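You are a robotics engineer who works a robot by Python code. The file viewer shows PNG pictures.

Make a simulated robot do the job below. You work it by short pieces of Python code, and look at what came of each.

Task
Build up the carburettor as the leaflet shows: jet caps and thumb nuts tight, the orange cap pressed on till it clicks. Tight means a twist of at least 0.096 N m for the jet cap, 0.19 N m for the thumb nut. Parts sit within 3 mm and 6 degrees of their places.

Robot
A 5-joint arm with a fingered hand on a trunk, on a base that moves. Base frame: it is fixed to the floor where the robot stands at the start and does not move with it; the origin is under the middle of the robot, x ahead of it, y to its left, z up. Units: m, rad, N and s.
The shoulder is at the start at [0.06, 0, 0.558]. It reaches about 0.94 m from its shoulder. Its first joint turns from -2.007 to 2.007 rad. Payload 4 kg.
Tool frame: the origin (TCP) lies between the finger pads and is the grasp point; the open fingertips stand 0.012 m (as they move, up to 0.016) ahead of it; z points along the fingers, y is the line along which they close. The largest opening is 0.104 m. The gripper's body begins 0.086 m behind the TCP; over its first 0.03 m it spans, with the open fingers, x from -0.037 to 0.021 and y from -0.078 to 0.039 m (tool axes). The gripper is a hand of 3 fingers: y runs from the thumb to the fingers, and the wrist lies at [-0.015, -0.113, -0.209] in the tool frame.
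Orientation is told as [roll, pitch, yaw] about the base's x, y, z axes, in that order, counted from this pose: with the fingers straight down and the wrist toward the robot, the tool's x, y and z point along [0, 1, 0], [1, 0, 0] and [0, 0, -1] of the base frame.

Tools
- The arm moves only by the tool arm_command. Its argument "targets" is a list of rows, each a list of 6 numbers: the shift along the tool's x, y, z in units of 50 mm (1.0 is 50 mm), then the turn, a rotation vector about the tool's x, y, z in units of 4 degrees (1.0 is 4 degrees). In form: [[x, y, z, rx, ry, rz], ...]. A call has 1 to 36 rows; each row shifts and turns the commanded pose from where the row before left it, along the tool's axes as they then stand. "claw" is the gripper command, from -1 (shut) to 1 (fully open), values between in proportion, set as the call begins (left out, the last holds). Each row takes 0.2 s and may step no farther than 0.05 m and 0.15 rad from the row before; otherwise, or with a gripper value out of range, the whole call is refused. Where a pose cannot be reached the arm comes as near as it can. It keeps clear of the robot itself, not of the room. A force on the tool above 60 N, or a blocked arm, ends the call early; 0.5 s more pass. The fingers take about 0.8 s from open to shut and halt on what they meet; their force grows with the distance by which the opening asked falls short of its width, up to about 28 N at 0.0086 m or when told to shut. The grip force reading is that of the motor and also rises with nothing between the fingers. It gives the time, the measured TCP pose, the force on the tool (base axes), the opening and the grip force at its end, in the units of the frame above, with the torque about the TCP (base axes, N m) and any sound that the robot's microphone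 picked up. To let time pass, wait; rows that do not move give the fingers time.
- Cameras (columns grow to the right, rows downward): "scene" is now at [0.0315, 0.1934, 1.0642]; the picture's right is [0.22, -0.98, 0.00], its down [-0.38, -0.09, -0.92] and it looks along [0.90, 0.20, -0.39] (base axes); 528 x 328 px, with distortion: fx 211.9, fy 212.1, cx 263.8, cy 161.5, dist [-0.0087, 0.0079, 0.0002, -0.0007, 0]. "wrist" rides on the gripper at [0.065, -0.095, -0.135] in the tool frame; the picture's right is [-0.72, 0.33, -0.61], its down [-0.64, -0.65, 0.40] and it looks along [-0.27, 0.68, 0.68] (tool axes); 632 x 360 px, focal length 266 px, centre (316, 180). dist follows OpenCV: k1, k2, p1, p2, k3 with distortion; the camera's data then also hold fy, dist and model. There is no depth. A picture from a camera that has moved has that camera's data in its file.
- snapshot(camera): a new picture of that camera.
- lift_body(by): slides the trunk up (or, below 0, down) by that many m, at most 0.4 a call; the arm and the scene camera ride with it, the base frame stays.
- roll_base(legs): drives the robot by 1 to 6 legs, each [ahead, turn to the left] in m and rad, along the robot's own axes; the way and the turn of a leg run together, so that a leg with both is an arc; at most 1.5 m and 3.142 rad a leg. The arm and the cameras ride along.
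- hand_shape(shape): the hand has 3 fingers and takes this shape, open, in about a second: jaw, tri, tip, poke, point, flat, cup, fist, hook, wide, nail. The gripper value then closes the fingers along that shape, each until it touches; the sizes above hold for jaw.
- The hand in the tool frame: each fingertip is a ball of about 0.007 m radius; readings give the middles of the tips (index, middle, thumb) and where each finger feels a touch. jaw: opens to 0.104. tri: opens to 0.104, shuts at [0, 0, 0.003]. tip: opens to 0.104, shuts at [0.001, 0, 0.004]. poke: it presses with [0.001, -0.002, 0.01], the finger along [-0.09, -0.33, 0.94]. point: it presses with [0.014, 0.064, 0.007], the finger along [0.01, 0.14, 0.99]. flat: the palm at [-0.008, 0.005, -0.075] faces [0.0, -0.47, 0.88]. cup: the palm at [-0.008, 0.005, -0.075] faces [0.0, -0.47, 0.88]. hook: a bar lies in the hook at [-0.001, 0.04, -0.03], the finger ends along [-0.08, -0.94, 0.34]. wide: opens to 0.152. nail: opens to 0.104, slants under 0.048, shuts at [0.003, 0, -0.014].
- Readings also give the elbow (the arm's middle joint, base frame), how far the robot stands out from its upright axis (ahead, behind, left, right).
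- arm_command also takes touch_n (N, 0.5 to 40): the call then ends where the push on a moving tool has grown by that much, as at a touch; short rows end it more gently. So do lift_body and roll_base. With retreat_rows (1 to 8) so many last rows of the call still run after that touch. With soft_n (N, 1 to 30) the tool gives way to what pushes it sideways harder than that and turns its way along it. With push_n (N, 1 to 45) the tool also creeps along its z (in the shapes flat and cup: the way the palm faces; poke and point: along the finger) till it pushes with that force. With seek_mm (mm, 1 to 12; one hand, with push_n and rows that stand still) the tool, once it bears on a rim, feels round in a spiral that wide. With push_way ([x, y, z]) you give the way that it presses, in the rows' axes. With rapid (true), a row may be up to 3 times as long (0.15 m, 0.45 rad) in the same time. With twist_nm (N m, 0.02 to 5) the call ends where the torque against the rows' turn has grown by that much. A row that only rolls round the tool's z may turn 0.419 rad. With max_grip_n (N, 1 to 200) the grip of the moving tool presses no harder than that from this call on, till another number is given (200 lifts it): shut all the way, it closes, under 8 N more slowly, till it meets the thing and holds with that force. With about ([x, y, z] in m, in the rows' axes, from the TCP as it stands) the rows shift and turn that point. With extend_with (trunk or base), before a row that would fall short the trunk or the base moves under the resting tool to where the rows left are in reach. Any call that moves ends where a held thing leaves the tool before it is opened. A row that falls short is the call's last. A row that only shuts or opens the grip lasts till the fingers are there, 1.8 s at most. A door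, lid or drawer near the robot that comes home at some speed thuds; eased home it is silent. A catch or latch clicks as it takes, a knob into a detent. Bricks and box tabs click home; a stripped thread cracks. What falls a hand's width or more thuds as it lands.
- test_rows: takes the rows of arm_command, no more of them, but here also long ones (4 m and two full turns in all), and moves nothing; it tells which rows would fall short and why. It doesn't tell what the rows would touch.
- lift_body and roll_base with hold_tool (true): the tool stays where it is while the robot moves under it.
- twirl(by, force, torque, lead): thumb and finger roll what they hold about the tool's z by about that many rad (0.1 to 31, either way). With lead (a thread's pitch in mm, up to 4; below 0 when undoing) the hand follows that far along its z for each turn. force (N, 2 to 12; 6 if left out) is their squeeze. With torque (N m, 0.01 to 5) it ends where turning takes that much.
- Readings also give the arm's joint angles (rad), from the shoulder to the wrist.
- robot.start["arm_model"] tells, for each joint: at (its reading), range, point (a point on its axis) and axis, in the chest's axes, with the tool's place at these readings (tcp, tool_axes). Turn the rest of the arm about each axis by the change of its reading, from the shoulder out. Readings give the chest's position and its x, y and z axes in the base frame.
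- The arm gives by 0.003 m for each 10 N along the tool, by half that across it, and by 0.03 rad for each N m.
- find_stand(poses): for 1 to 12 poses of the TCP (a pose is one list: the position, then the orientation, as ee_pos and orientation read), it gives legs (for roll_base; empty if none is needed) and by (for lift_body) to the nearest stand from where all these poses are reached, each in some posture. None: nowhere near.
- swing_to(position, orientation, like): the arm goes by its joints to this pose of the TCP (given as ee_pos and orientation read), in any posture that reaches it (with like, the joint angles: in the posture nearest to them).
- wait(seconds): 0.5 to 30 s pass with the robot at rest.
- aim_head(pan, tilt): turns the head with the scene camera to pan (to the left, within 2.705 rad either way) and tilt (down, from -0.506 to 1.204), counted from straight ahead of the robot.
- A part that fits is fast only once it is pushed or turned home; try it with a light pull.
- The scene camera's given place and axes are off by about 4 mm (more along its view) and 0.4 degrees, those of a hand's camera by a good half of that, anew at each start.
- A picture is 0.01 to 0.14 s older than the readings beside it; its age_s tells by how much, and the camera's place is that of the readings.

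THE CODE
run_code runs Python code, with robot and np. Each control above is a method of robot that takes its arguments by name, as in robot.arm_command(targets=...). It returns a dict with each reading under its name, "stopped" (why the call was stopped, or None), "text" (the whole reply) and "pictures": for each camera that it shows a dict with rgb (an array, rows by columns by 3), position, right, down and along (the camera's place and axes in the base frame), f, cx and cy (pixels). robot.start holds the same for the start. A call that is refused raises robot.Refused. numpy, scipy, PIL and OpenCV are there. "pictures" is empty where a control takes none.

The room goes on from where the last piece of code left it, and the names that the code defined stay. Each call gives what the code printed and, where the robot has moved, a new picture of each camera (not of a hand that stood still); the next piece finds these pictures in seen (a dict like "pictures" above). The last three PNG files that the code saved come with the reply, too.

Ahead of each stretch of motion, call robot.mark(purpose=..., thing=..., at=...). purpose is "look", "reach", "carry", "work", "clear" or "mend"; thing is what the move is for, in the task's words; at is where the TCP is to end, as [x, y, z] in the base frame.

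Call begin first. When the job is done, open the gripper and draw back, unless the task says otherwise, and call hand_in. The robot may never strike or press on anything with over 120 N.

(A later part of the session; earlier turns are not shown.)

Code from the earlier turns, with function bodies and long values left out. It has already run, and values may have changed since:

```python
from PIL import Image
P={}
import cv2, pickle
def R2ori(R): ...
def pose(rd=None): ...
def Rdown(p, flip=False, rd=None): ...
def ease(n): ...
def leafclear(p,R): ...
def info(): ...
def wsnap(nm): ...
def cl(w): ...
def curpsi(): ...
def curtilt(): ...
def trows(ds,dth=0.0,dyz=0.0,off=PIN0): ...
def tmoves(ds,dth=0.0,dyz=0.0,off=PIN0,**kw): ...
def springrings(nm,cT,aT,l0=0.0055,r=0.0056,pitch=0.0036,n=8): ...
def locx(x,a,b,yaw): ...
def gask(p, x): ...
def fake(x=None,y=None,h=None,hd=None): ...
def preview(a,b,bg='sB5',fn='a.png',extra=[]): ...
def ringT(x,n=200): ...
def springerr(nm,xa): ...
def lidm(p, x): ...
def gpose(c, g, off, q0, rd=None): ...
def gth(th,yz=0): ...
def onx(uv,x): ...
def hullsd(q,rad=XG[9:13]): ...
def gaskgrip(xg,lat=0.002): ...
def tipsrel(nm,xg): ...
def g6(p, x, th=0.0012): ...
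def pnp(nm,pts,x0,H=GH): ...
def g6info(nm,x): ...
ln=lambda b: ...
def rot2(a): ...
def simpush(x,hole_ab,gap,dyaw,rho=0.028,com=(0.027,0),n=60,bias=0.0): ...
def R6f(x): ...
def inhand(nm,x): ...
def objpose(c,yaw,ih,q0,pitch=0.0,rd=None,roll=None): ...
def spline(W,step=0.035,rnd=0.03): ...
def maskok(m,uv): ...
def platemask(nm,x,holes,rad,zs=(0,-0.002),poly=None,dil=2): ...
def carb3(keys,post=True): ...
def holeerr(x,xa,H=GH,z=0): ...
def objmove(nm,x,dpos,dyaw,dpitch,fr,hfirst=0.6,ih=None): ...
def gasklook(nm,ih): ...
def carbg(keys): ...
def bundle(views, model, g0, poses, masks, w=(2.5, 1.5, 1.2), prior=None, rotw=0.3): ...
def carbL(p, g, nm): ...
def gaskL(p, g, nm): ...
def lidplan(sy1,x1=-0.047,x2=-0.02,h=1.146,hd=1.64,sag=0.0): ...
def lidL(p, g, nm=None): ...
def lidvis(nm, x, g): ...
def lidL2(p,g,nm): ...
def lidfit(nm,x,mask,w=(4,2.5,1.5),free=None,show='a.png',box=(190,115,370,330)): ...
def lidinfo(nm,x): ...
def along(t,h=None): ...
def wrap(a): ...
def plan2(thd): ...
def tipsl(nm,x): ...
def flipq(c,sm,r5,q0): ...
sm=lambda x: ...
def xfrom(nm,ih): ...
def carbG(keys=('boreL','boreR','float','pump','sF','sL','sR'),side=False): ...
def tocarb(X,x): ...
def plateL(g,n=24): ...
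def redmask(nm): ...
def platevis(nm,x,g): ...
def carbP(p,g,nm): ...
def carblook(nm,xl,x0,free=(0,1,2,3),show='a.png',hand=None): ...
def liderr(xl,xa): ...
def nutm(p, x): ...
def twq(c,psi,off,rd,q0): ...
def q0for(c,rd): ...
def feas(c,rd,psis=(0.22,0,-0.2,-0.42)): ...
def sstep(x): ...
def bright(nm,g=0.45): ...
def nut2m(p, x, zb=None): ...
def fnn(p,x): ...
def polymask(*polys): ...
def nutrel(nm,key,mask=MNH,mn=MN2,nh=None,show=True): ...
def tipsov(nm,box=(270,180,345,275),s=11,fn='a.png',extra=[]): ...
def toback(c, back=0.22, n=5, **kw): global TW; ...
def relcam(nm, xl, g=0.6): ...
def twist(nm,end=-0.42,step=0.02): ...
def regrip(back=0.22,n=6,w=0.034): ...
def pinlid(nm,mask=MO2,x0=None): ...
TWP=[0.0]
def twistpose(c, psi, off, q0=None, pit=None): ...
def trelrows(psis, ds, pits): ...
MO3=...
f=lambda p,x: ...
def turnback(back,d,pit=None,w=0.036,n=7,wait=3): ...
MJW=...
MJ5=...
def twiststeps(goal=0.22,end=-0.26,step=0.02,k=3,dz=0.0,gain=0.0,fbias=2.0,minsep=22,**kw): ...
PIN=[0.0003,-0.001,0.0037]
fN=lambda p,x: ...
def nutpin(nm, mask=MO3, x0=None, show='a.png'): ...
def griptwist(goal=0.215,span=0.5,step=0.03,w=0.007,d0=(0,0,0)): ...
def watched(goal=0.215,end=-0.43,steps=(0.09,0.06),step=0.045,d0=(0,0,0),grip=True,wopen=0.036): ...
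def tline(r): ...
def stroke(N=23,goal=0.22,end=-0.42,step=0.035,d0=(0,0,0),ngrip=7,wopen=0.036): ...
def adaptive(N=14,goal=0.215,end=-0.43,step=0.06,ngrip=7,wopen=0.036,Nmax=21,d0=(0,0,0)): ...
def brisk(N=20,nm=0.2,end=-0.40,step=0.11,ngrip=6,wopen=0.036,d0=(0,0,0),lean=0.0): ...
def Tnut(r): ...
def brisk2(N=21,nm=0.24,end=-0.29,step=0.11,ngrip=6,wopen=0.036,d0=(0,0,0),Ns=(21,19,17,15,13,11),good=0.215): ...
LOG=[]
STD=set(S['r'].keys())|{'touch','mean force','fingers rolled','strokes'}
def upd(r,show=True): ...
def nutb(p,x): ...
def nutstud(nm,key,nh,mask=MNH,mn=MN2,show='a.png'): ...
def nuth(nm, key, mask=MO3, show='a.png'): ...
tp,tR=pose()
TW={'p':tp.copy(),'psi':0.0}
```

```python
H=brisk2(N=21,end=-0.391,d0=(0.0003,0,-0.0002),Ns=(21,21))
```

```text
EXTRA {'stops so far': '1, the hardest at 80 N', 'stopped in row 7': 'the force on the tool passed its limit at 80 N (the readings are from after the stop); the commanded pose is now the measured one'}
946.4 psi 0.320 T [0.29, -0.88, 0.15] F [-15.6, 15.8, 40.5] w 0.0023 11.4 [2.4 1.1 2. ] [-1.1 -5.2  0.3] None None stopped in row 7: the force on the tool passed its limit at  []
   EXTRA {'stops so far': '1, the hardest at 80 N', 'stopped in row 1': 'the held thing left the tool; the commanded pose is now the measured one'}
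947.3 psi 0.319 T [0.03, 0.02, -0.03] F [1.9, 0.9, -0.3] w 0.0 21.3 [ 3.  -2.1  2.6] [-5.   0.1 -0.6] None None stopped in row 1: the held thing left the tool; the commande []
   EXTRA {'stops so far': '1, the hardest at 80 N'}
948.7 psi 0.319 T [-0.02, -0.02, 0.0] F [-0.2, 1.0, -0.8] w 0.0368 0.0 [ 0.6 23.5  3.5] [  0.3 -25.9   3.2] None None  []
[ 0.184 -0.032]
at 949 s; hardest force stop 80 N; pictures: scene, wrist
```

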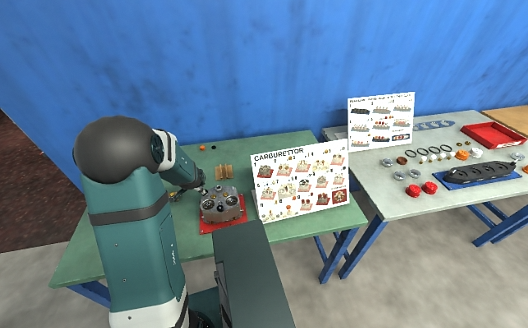

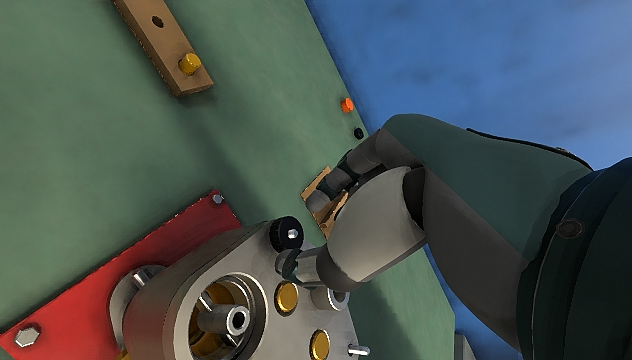

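```python
print(LOG[-3]['text']); print(LOG[-1]['ee_pos'])
wsnap('nB11'); R,pin,xn=nuth('nB11','sL',MO3)
Image.fromarray(cv2.resize(P[bright('nB11',0.7)]['rgb'][150:360,150:420],None,fx=4,fy=4,interpolation=cv2.INTER_CUBIC)).save('b.png')
```

```text
time: 946.4
ee_pos: [0.4878, 0.0319, 0.9545]
orientation: [-0.231, -0.026, 0.218]
force: [-15.6, 15.8, 40.5]
wrist_torque: [0.29, -0.88, 0.15]
gripper_width: 0.0023
grip_force: 11.4
shape: tip
fingertips: [[0.0024, 0.0011, 0.002], [-0.008, -0.0037, -0.0529], [-0.0011, -0.0052, 0.0003]]
joint angles: [1.696, 0.412, 0.0, 2.182, 0.0, -0.157, -0.361]
elbow: [0.1474, 0.0498, 1.4404]
joints allow a turn about the tool's z of: [0.0, 0.0]
trunk travel left (down, up): [-0.659, 0.331]
robot x, y, heading: [-0.0176, 0.0062, 1.625]
stands out: [0.286, 0.286, 0.326, 0.545]
chest position: [-0.018, 0.0046, 1.1452]
chest axes: [[-0.0562, 0.9984, -0.0002], [-0.9984, -0.0562, -0.0006], [-0.0006, 0.0002, 1.0]]
head pan, tilt: [-1.85, 0.75]
stops so far: 1, the hardest at 80 N
stopped in row 7: the force on the tool passed its limit at 80 N (the readings are from after the stop); the commanded pose is now the measured one
[0.4877, 0.0318, 0.9546]
fit [425.3 -27.1 931.2  -1.4   0.    0. ] med 0.25 n 155
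yaw,roll,pitch [-0.83  0.    0.  ]
fit [59.6 57.8 12.2] med 0.12 n 70
pinch [60.8733 58.7117 20.0958] pinch-nut [1.2527 0.9225] nut top 12.219341078882684
at 949 s; pictures: a.png, b.png
```

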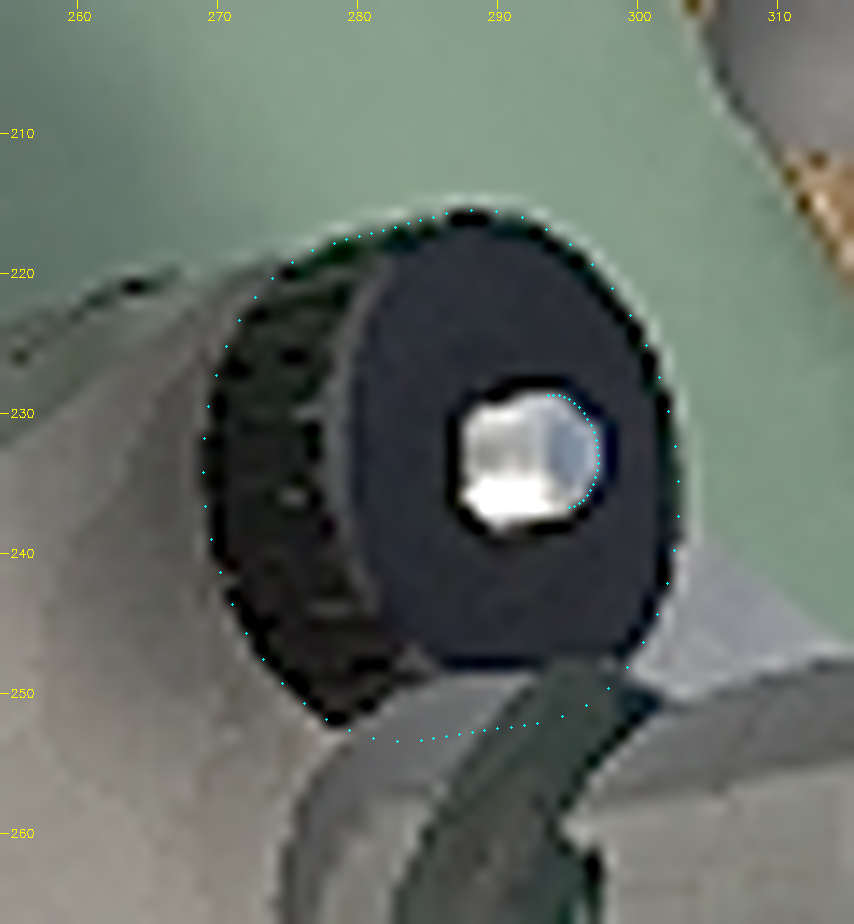

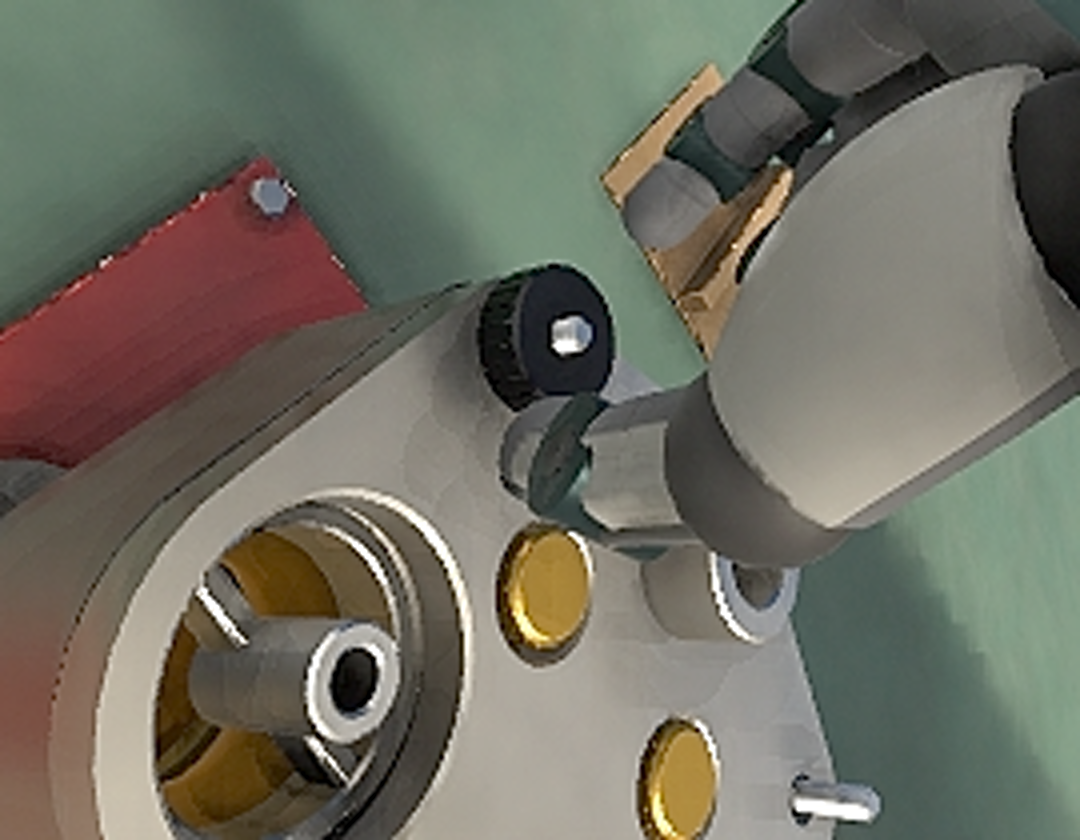

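```python
TW['psi']=curpsi(); TWP[0]=float(pose()[1][2,1]); print(TW,TWP)
d=R@np.r_[xn[:2]+[-0.0004,0.0005]-pin[:2],0.0074-pin[2]]; print(d*1000); u=ease(3); p0=TW['psi']
robot.mark(purpose='mend',thing='thumb nut',at=[0.485,0.031,0.941])
upd(robot.arm_command(targets=trelrows([p0]*3,[np.r_[d[:2]*min(1,2*v),d[2]*v] for v in u],[0.02]*3))); TWP[0]=0.02; info()
wsnap('nB12'); R,pin,xn=nuth('nB12','sL',MO3)
```

```text
{'p': array([0.4824, 0.0281, 0.9421]), 'psi': np.float64(0.31889755977647954)} [0.023997696066354293]
[ -1.6587  -0.3986 -12.6958]
   EXTRA {'stops so far': '1, the hardest at 80 N'}
t 949.6 pos [0.4852, 0.0314, 0.9416] ori [-0.234, -0.025, 0.215] F [-0.4, 0.8, 3.1] T [0.0, 0.08, -0.05] w 0.0371 g 0.2 stop None
shape: tip
fingertips: [[0.0005, 0.025, 0.0036], [-0.0087, -0.0039, -0.048], [0.0003, -0.0259, 0.0032]]
stops so far: 1, the hardest at 80 N
fit [424.5 -26.4 929.9  -1.5   0.    0. ] med 0.27 n 138
yaw,roll,pitch [-0.85  0.    0.  ]
fit [59.6 57.6 12.2] med 0.16 n 66
pinch [59.6946 57.755   8.6889] pinch-nut [0.0812 0.1899] nut top 12.160170984888566
at 950 s; pictures: scene, wrist, a.png
```

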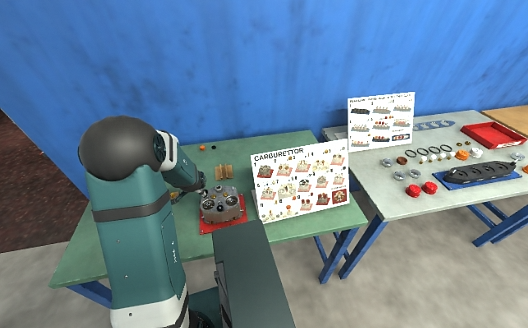

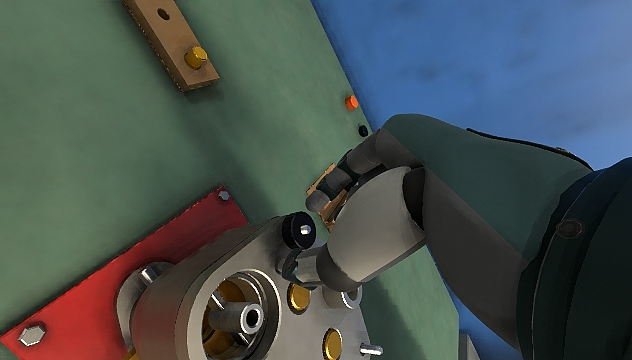

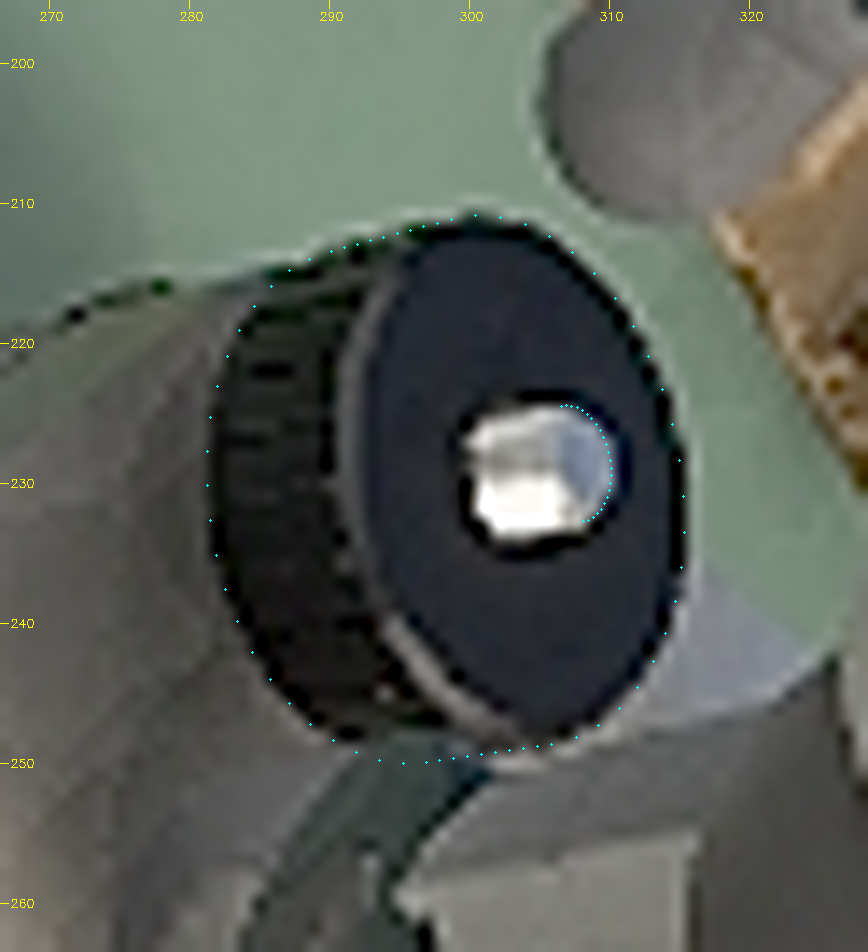

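```python
STD|={'stops so far'}
def brisk3(N=21,nm=0.155,end=-0.40,step=0.11,ngrip=5,wopen=0.036,d0=(0,0,0),w=0.004,nread=2):
    p0=TW['psi']; psis=[p0]*ngrip+[p0-0.05]
    while psis[-1]-step>=end-1e-6: psis.append(psis[-1]-step)
    r=upd(robot.arm_command(targets=trelrows(psis,[d0]*len(psis),[TWP[0]]*len(psis)),claw=cl(w),max_grip_n=N,twist_nm=nm),False); tline(r); H=[Tnut(r)]
    TW['psi']=curpsi() if r['stopped'] else psis[-1]
    for i in range(nread):
        if H[-1]<0.1: break
        r=upd(robot.arm_command(targets=[[0]*6]),False); tline(r); H.append(Tnut(r))
    r=upd(robot.arm_command(targets=[[0]*6]*2,claw=cl(wopen)),False); tline(r); print(np.round(H,3)); return H
robot.mark(purpose='work',thing='thumb nut',at=[0.485,0.031,0.941])
H=brisk3(d0=(-0.0003,0.0004,0.0005))
```

```text
EXTRA {'stopped in row 9': 'the force on the tool passed its limit at 85 N (the readings are from after the stop); the commanded pose is now the measured one'}
953.0 psi 0.148 T [-0.08, 0.24, -0.02] F [1.9, 1.1, 1.8] w 0.0054 10.7 [3.3 1.5 1.8] [ 0.7 -6.6  1. ] None None stopped in row 9: the force on the tool passed its limit at  []
954.2 psi 0.149 T [0.0, 0.02, 0.03] F [1.0, 0.2, 0.3] w 0.0364 0.1 [-0.7 26.   3.9] [ -0.3 -26.2   3.1] None None  []
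[-0.014]
at 954 s; hardest force stop 85 N; pictures: scene, wrist
```

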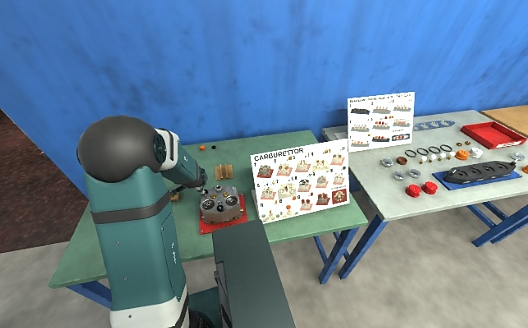

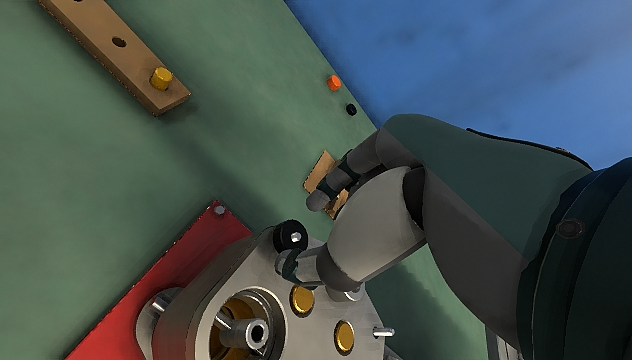

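```python
wsnap('nB13'); R,pin,xn=nuth('nB13','sL',MO3,show=None)
TW['psi']=curpsi(); TWP[0]=float(pose()[1][2,1]); print(TW,TWP,pose()[0])
c=np.array([0.4845,0.030,0.938]); q=None
for dp in(-0.06,-0.3,-0.5,-0.6,-0.66):
    a,b,q,e=twistpose(c,R2ori(Rdown(c))[2]+dp,PIN,q,0.0); print(dp,q.round(3),round(e*1000,2),np.round(R2ori(b),2),leafclear(a,b).round(3))
d=R@np.r_[xn[:2]+[0.0,0.0005]-pin[:2],0.0098-pin[2]]; print(d*1000); u=ease(5); p0=TW['psi']
robot.mark(purpose='mend',thing='thumb nut',at=[0.485,0.030,0.941])
upd(robot.arm_command(targets=trelrows(list(p0+u*(-0.06-p0)),[np.r_[d[:2]*min(1,2*v),d[2]*v] for v in u],list(TWP[0]+u*(-0.01-TWP[0]))))); TWP[0]=-0.01; TW['psi']=-0.06; info()
wsnap('nB14'); R,pin,xn=nuth('nB14','sL',MO3)
```

```text
fit [424.5 -27.3 930.4  -1.6   0.    0. ] med 0.22 n 126
yaw,roll,pitch [-0.91  0.    0.  ]
fit [59.3 57.8 12.4] med 0.11 n 65
pinch [62.4894 59.6147 17.6429] pinch-nut [3.2026 1.806 ] nut top 12.440065069256933
{'p': array([0.4824, 0.0281, 0.9421]), 'psi': np.float64(0.14868201373700676)} [0.03199453894628013] [0.4885 0.0318 0.9521]
-0.06 [ 1.73   0.444  2.162 -0.111  0.068] 0.0 [ 0.04  0.   -0.16] 0.157
-0.3 [ 1.749  0.441  2.202 -0.177  0.348] 0.0 [ 0.21  0.   -0.4 ] 0.135
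-0.5 [ 1.762  0.445  2.263 -0.304  0.593] 0.0 [ 0.39  0.   -0.6 ] 0.122
-0.6 [ 1.768  0.455  2.304 -0.406  0.723] 0.0 [ 0.49  0.   -0.7 ] 0.118
-0.66 [ 1.77   0.467  2.332 -0.486  0.806] 0.0 [ 0.56  0.   -0.76] 0.117
[-3.2231 -1.2547 -7.8429]
t 955.7 pos [0.4847, 0.03, 0.9446] ori [0.043, 0.011, -0.162] F [-0.4, -0.2, -0.2] T [0.02, -0.02, -0.01] w 0.0364 g 0.1 stop None
shape: tip
fingertips: [[-0.0007, 0.026, 0.0039], [-0.0096, -0.0034, -0.0465], [-0.0003, -0.0262, 0.0031]]
stops so far: 2, the hardest at 85 N
fit [423.7 -26.7 930.7  -1.7   0.    0. ] med 0.22 n 129
yaw,roll,pitch [-1.  0.  0.]
fit [59.2 57.7 12.3] med 0.09 n 69
pinch [58.7498 58.1215 10.3193] pinch-nut [-0.4308  0.3851] nut top 12.288674559606438
at 956 s; pictures: scene, wrist, a.png
```

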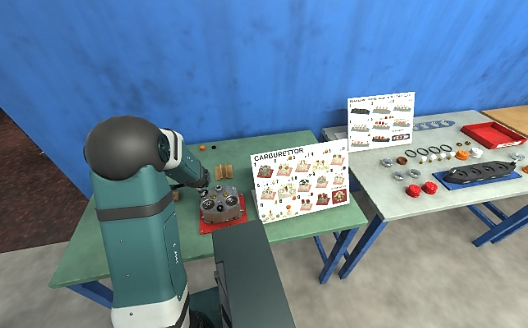

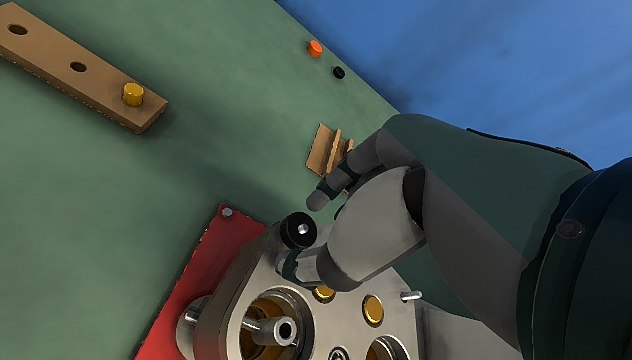

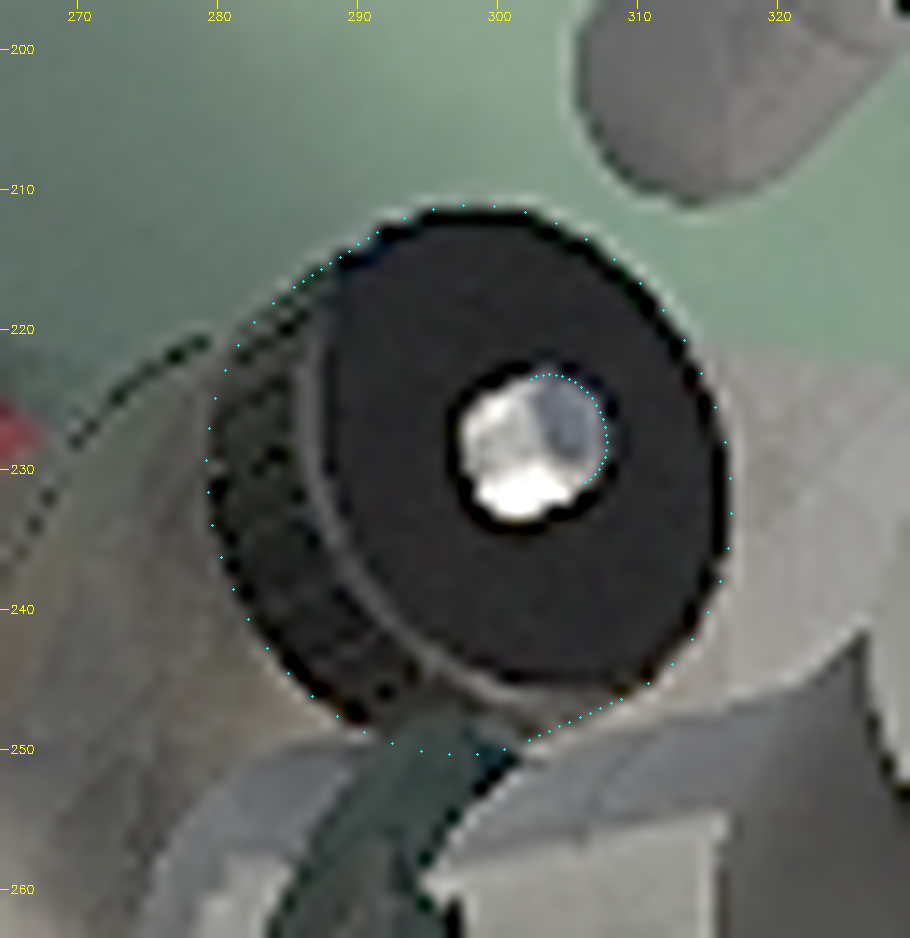

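```python
upd(robot.arm_command(targets=trelrows([-0.06]*8,[[0.0002,0.0001,-z] for z in(0.0012,0.002,0.0026,0.0032,0.0037,0.0042,0.0047,0.0052)],[-0.01]*8),touch_n=2.0)); info()
wsnap('nB15'); R,pin,xn=nuth('nB15','sL',MO3)
```

```text
t 957.4 pos [0.4863, 0.029, 0.94] ori [0.043, 0.015, -0.16] F [1.1, 0.6, 2.1] T [0.01, 0.08, 0.0] w 0.0373 g 0.1 stop None
shape: tip
fingertips: [[-0.0003, 0.0269, 0.0042], [-0.0095, -0.0041, -0.0474], [-0.0003, -0.0262, 0.0031]]
stops so far: 2, the hardest at 85 N
fit [424.7 -27.2 930.2  -1.7   0.    0. ] med 0.22 n 126
yaw,roll,pitch [-0.97  0.    0.  ]
fit [59.2 57.8 12.2] med 0.12 n 66
pinch [59.654  58.8483  6.5885] pinch-nut [0.4835 1.0058] nut top 12.216849505965515
at 957 s; pictures: scene, wrist, a.png
```

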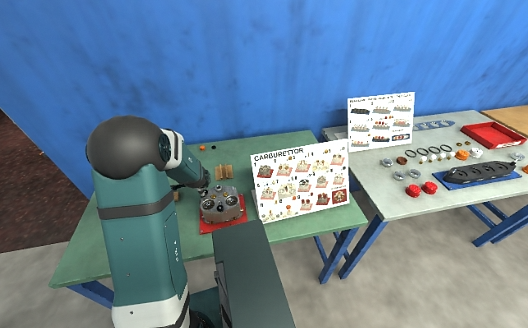

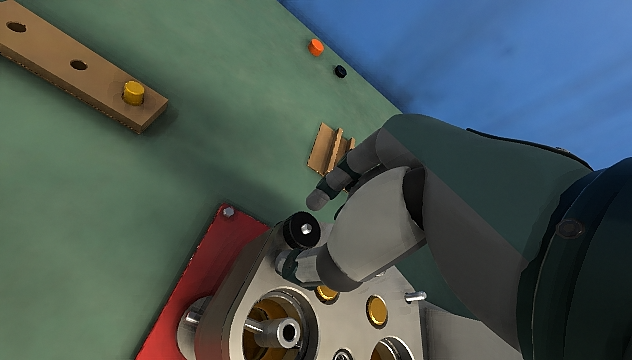

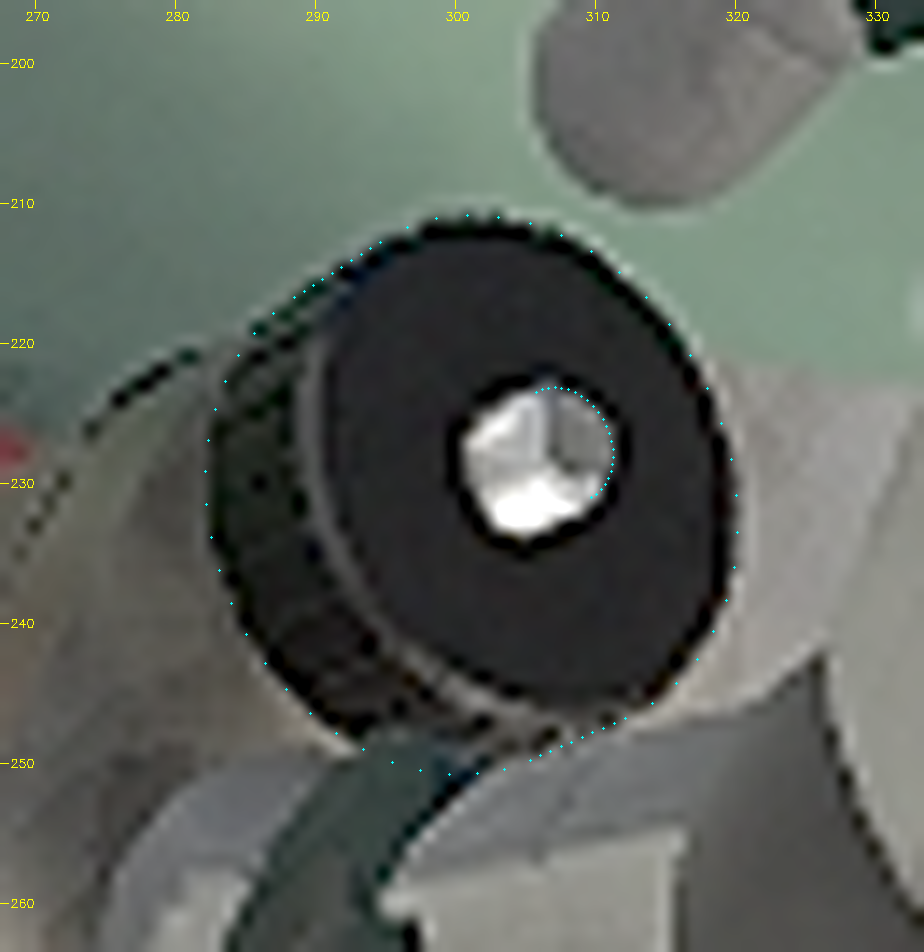

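```python
robot.mark(purpose='work',thing='thumb nut',at=[0.485,0.030,0.940])
H=brisk3(N=20,end=-0.615,step=0.10,d0=(-0.0003,-0.0003,0.0002),w=0.004,nm=0.16)
```

```text
EXTRA {'stopped in row 11': 'the torque grew by the amount asked; the commanded pose is now the measured one'}
960.8 psi -0.499 T [0.02, -0.16, 0.15] F [3.7, 5.0, 6.9] w 0.0071 17.2 [1.6 6.7 2.9] [-11.8 -13.6   2.7] [-2.4, 7.7, 7.7] [-10.8, -12.2, 1.7] stopped in row 11: the torque grew by the amount asked; the  []
961.5 psi -0.500 T [-0.01, -0.12, 0.12] F [1.3, 0.3, 6.2] w 0.006 8.4 [3.7 7.7 3.7] [-11.2 -13.3   2.4] [1.5, 7.6, 6.0] [-9.9, -12.7, 1.3]  []
962.1 psi -0.500 T [-0.03, -0.11, 0.14] F [2.3, 0.6, 6.2] w 0.0061 7.3 [1.5 8.  4.4] [-10.6 -13.5   1.9] [0.1, 7.2, 6.3] [-9.2, -12.3, 1.9]  []
964.3 psi -0.497 T [-0.02, 0.0, 0.03] F [0.2, -0.5, -0.5] w 0.039 0.0 [-0.2 24.5  4. ] [ -0.8 -26.2   3.4] None None  []
[0.171 0.121 0.14 ]
at 964 s; pictures: scene, wrist
```

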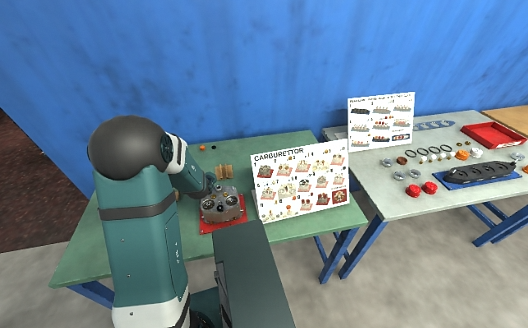

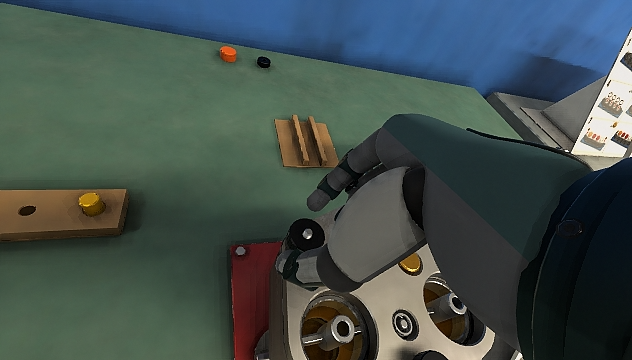

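```python
wsnap('nB16'); R,pin,xn=nuth('nB16','sL',MO3,show=None)
TW['psi']=curpsi(); TWP[0]=float(pose()[1][2,1]); print(TW,TWP,pose()[0])
d=R@np.r_[xn[:2]+[-0.0002,0.0005]-pin[:2],0.0082-pin[2]]; print(d*1000)
turnback(0.13,d,-0.01,w=0.036,n=7,wait=0); info()
wsnap('nB17'); R,pin,xn=nuth('nB17','sL',MO3)
```

```text
fit [423.  -27.4 931.4  -4.    0.    0. ] med 0.22 n 59
yaw,roll,pitch [-2.29  0.    0.  ]
fit [57.6 59.  12.3] med 0.09 n 58
pinch [61.1374 63.242  11.5819] pinch-nut [3.5867 4.2058] nut top 12.349401982375166
{'p': array([0.4824, 0.0281, 0.9421]), 'psi': np.float64(-0.49716474025535673)} [-0.005999964000064792] [0.4875 0.031  0.9462]
[-3.9319 -3.5514 -3.3819]
t 966.2 pos [0.4851, 0.0271, 0.9415] ori [-0.088, 0.013, 0.026] F [-0.4, -0.1, 2.6] T [-0.01, 0.06, 0.02] w 0.039 g 0.1 stop None
shape: tip
fingertips: [[-0.0002, 0.0245, 0.004], [-0.0072, -0.005, -0.0476], [-0.0004, -0.0255, 0.0028]]
stops so far: 2, the hardest at 85 N
fit [424.2 -28.5 931.5  -1.6   0.    0. ] med 0.28 n 121
yaw,roll,pitch [-0.9  0.   0. ]
fit [59.2 57.8 12.2] med 0.11 n 67
pinch [58.3294 56.6354  6.5764] pinch-nut [-0.8288 -1.1603] nut top 12.171532108190478
at 966 s; pictures: scene, wrist, a.png
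```

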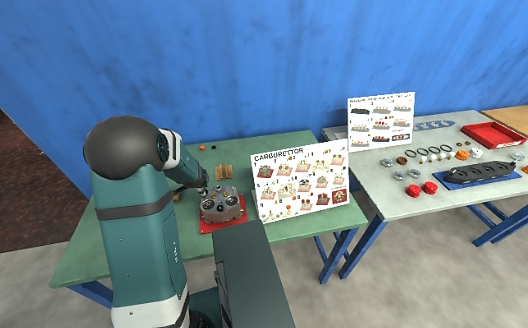

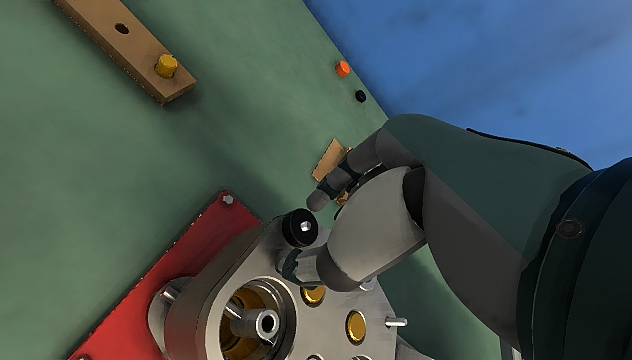

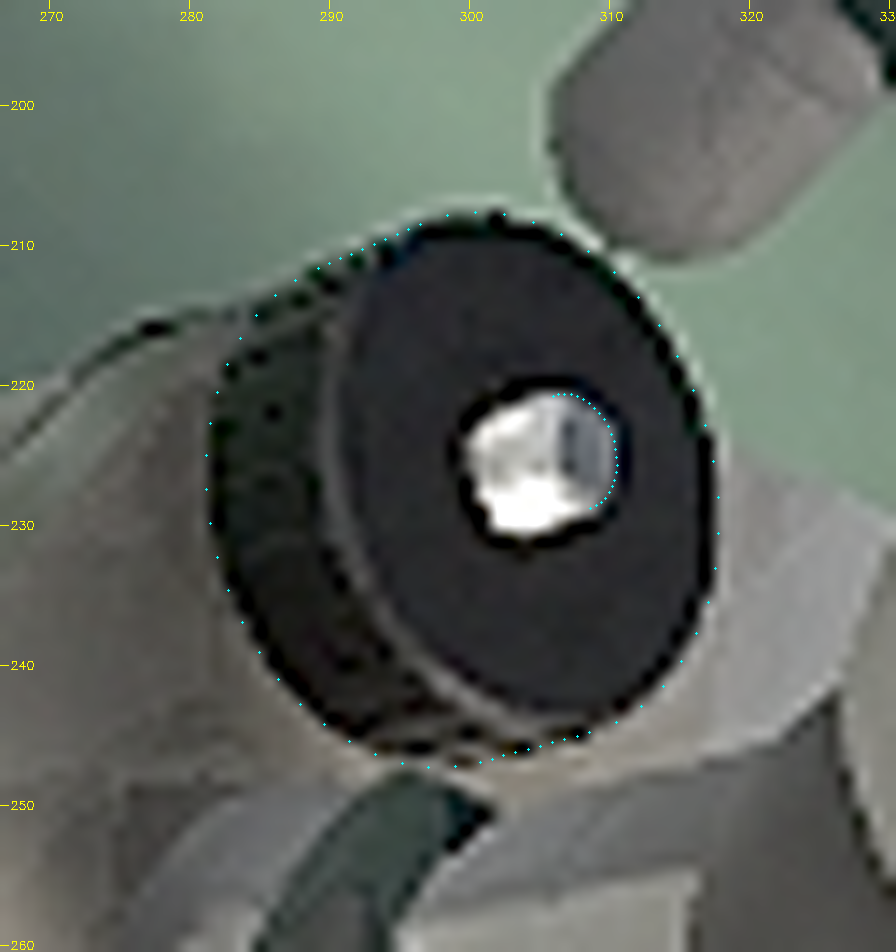

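```python
upd(robot.arm_command(targets=trelrows([0.13],[[0.0006,0.0017,0.0005]],[-0.01])))
wsnap('nB18'); R,pin,xn=nuth('nB18','sL',MO3,show=None); e=R@np.r_[xn[:2]+[-0.0002,0.0005]-pin[:2],0]; print(e*1000)
assert np.abs(e).max()<0.0016
H=brisk3(N=21,end=-0.425,step=0.10,d0=e*0.8,w=0.002,nm=0.2)
```

```text
t 966.7 pos [0.4847, 0.0305, 0.9401] ori [-0.085, 0.014, 0.025] F [0.6, -0.3, 1.4] T [0.01, 0.05, 0.03] w 0.0386 g 0.0 stop None
fit [424.7 -26.6 930.2  -1.4   0.    0. ] med 0.25 n 121
yaw,roll,pitch [-0.79  0.    0.  ]
fit [59.4 57.7 12.2] med 0.13 n 66
pinch [58.0041 57.4555  6.6975] pinch-nut [-1.3479 -0.2123] nut top 12.18290018658988
[1.1576 0.6965 0.    ]
969.4 psi -0.420 T [0.15, -0.22, 0.25] F [0.0, 12.1, 14.6] w 0.013 21.2 [2.8 9.9 2.9] [ -8.2 -12.3   1.1] [2.6, 9.2, 3.0] [-7.3, -12.0, 0.7]  []
970.1 psi -0.418 T [-0.16, 0.56, 0.11] F [3.0, 1.9, 4.6] w 0.0103 21.2 [1.9 8.2 3. ] [ -8.8 -12.4   0.9] [2.1, 9.0, 3.4] [-7.7, -11.9, 3.0]  []
970.8 psi -0.421 T [-0.1, -0.05, -0.02] F [1.8, 2.2, 0.7] w 0.0092 21.4 [3.3 8.9 4.2] [ -9.3 -11.6   1. ] [3.5, 9.1, 3.4] [-8.9, -11.1, 0.5]  []
972.4 psi -0.420 T [-0.05, 0.04, 0.02] F [-0.2, 0.2, 1.3] w 0.0372 0.1 [ 0.1 25.3  3.9] [ -0.2 -25.9   3.1] None None  []
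[ 0.275  0.112 -0.017]
at 972 s; pictures: scene, wrist
```

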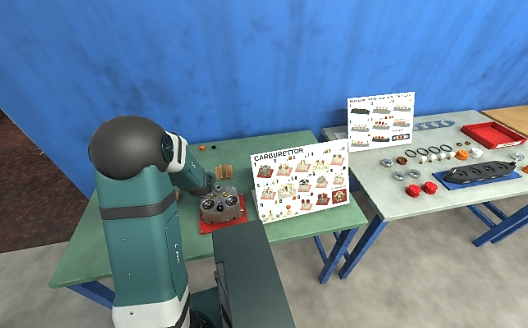

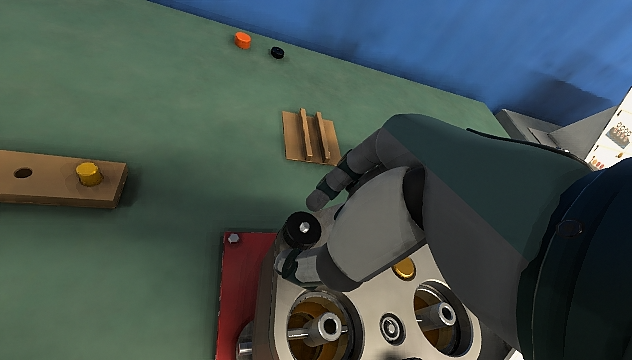

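```python
print(TW,TWP)
turnback(0.13,[0,0,0.0012],-0.01,w=0.036,n=7,wait=0); info()
wsnap('nB19'); R,pin,xn=nuth('nB19','sL',MO3)
```

```text
{'p': array([0.4824, 0.0281, 0.9421]), 'psi': -0.42000000000000004} [-0.01]
t 974.2 pos [0.4864, 0.0308, 0.9431] ori [-0.081, 0.012, 0.023] F [-0.2, 0.4, -0.4] T [-0.01, 0.01, -0.01] w 0.0368 g 0.1 stop None
shape: tip
fingertips: [[-0.0004, 0.0249, 0.0039], [-0.0088, -0.0045, -0.0475], [-0.0002, -0.0259, 0.0031]]
stops so far: 2, the hardest at 85 N
fit [425.5 -27.  930.9  -1.4   0.    0. ] med 0.2 n 123
yaw,roll,pitch [-0.78  0.    0.  ]
fit [59.  57.7 12.4] med 0.13 n 63
pinch [59.2855 58.6723  8.4552] pinch-nut [0.2835 1.0166] nut top 12.383198098092626
at 974 s; pictures: scene, wrist, a.png
```

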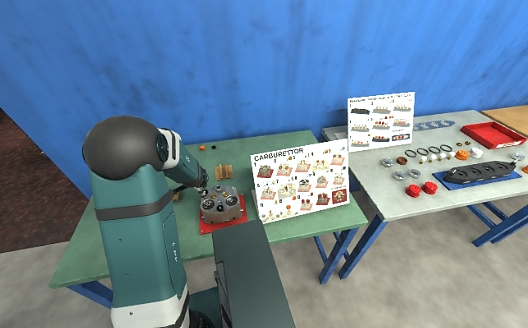

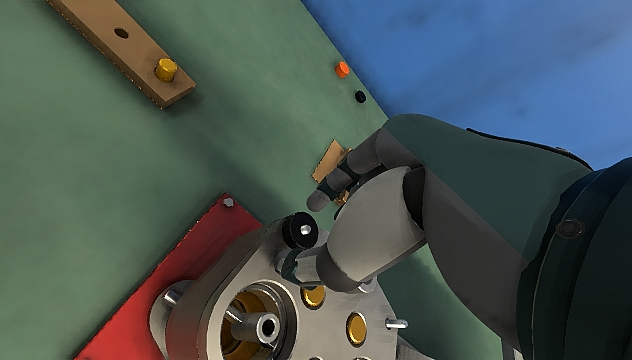

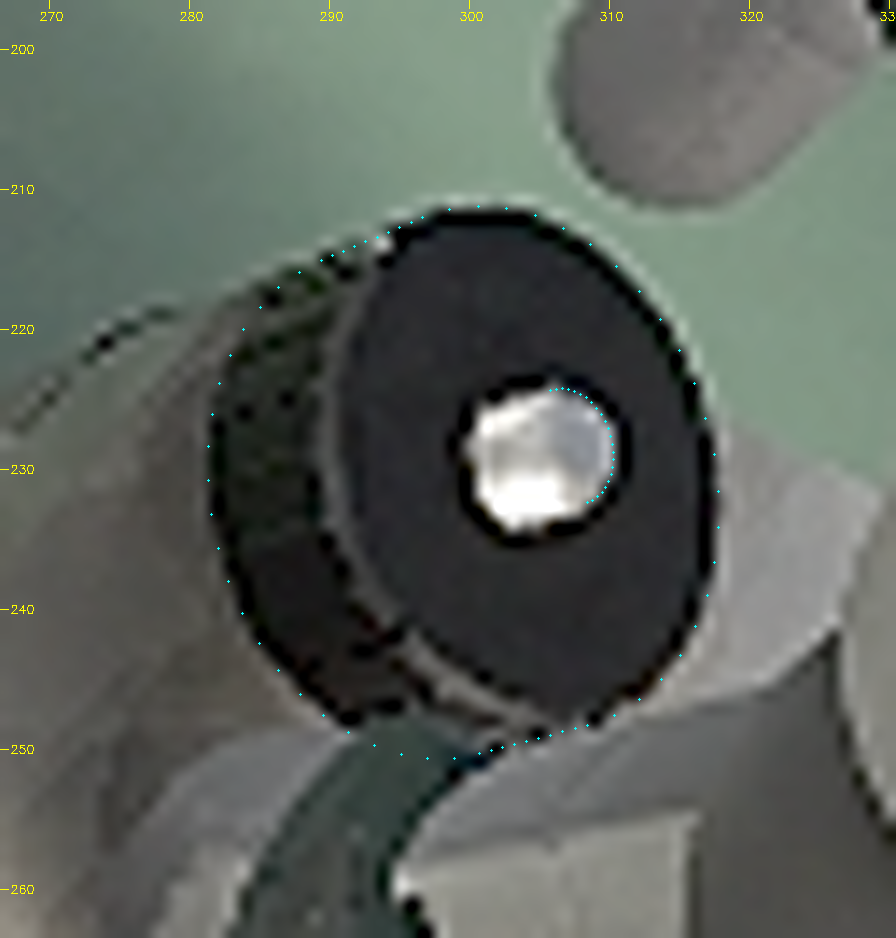

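```python
H=brisk3(N=20,end=-0.375,step=0.09,d0=(-0.0003,-0.0004,-0.0009),w=0.003,nm=0.185,nread=1)
```

```text
977.3 psi -0.371 T [0.04, -0.02, 0.07] F [6.0, 0.9, 1.2] w 0.0086 19.4 [0.3 9.8 3.7] [ -6.2 -13.5   2.3] [1.2, 9.4, 3.9] [-4.9, -12.3, 1.8]  []
979.5 psi -0.374 T [-0.01, 0.01, -0.01] F [-0.3, 0.0, -0.2] w 0.0374 0.1 [ 0.1 24.7  4.4] [  0.1 -25.5   2.6] None None  []
[0.067]
at 980 s; pictures: scene, wrist
```

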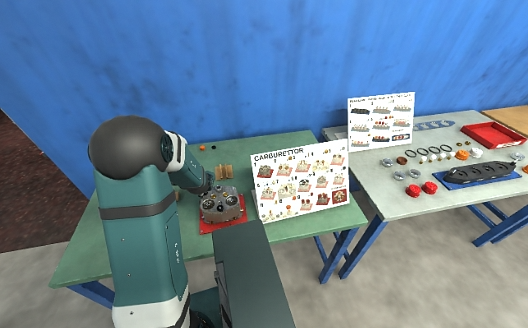

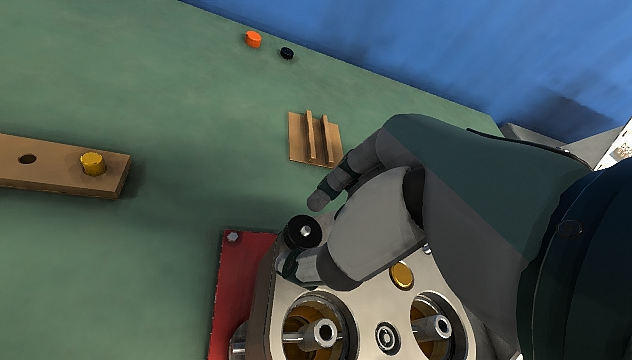

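```python
robot.mark(purpose='mend',thing='thumb nut',at=[0.486,0.032,0.96])
n=7; u=ease(n); p0=TW['psi']; print(p0)
upd(robot.arm_command(targets=trelrows(list(p0+u*(0.24-p0)),[[0,0.002*v,0.019*min(1,v*1.5)] for v in u],[-0.01+0.01*v for v in u]))); TW['psi']=0.24; TWP[0]=0.0
upd(robot.hand_shape(shape='jaw')); PINT=list(PIN); PIN=[-0.002,-0.0015,0.0037]
wsnap('nB20'); R,pin,xn=nuth('nB20','sL',MJW)
```

```text
-0.37
t 981.4 pos [0.4855, 0.0317, 0.9617] ori [-0.159, 0.0, 0.132] F [0.2, 0.5, 0.9] T [0.0, 0.03, 0.0] w 0.0368 g 0.0 stop None
t 982.3 pos [0.4856, 0.0318, 0.9617] ori [-0.159, 0.0, 0.132] F [-1.5, 0.1, 0.8] T [0.02, -0.01, 0.01] w 0.0955 g 0.1 stop None
fit [425.1 -27.3 931.9  -1.5   0.    0. ] med 0.2 n 110
yaw,roll,pitch [-0.86  0.    0.  ]
fit [58.7 57.8 12.4] med 0.16 n 90
pinch [58.2396 57.4572 26.1249] pinch-nut [-0.455  -0.3254] nut top 12.399482526486148
at 982 s; pictures: scene, wrist, a.png
```

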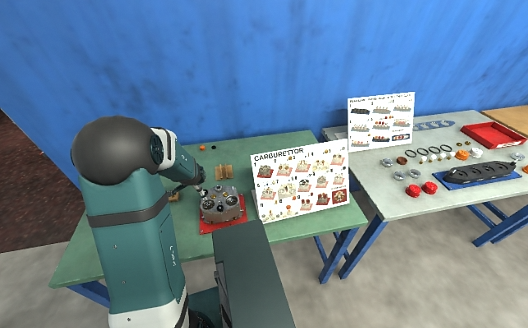

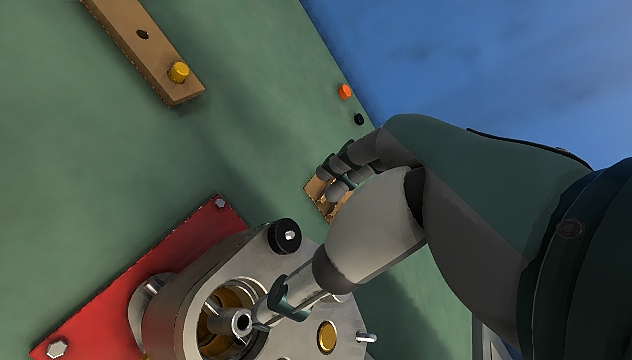

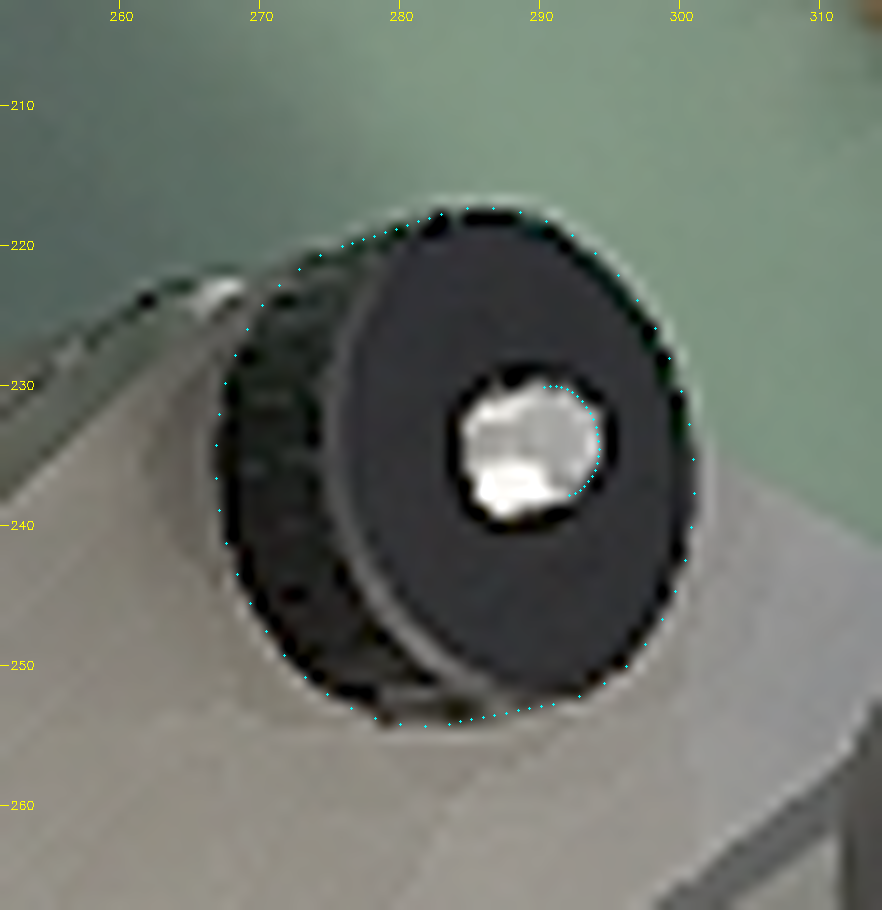

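```python
robot.mark(purpose='work',thing='thumb nut',at=[0.486,0.032,0.942])
d=R@np.r_[xn[:2]-pin[:2],0.0078-pin[2]]; u=np.r_[0,0,ease(5)]
upd(robot.arm_command(targets=trelrows([0.24]*7,[np.r_[d[:2]*min(1,2*v),d[2]*v] for v in u],[0.0]*7),claw=cl(0.038))); info()
wsnap('nB21'); R,pin,xn=nuth('nB21','sL',MJ5)
```

```text
t 985.1 pos [0.4861, 0.0319, 0.9414] ori [-0.159, 0.0, 0.132] F [-0.7, -0.2, 2.3] T [-0.04, 0.06, -0.03] w 0.0377 g 0.1 stop None
shape: jaw
fingertips: [[0.0064, 0.0259, 0.0049], [-0.0112, 0.0261, 0.0043], [0.0002, -0.0274, 0.0032]]
stops so far: 2, the hardest at 85 N
fit [425.4 -27.4 929.5  -1.2   0.    0. ] med 0.21 n 132
yaw,roll,pitch [-0.69  0.    0.  ]
fit [59.  57.7 12.4] med 0.13 n 62
pinch [58.6425 57.8749  9.1838] pinch-nut [-0.3457  0.1904] nut top 12.419336465694418
at 985 s; pictures: scene, wrist, a.png
```

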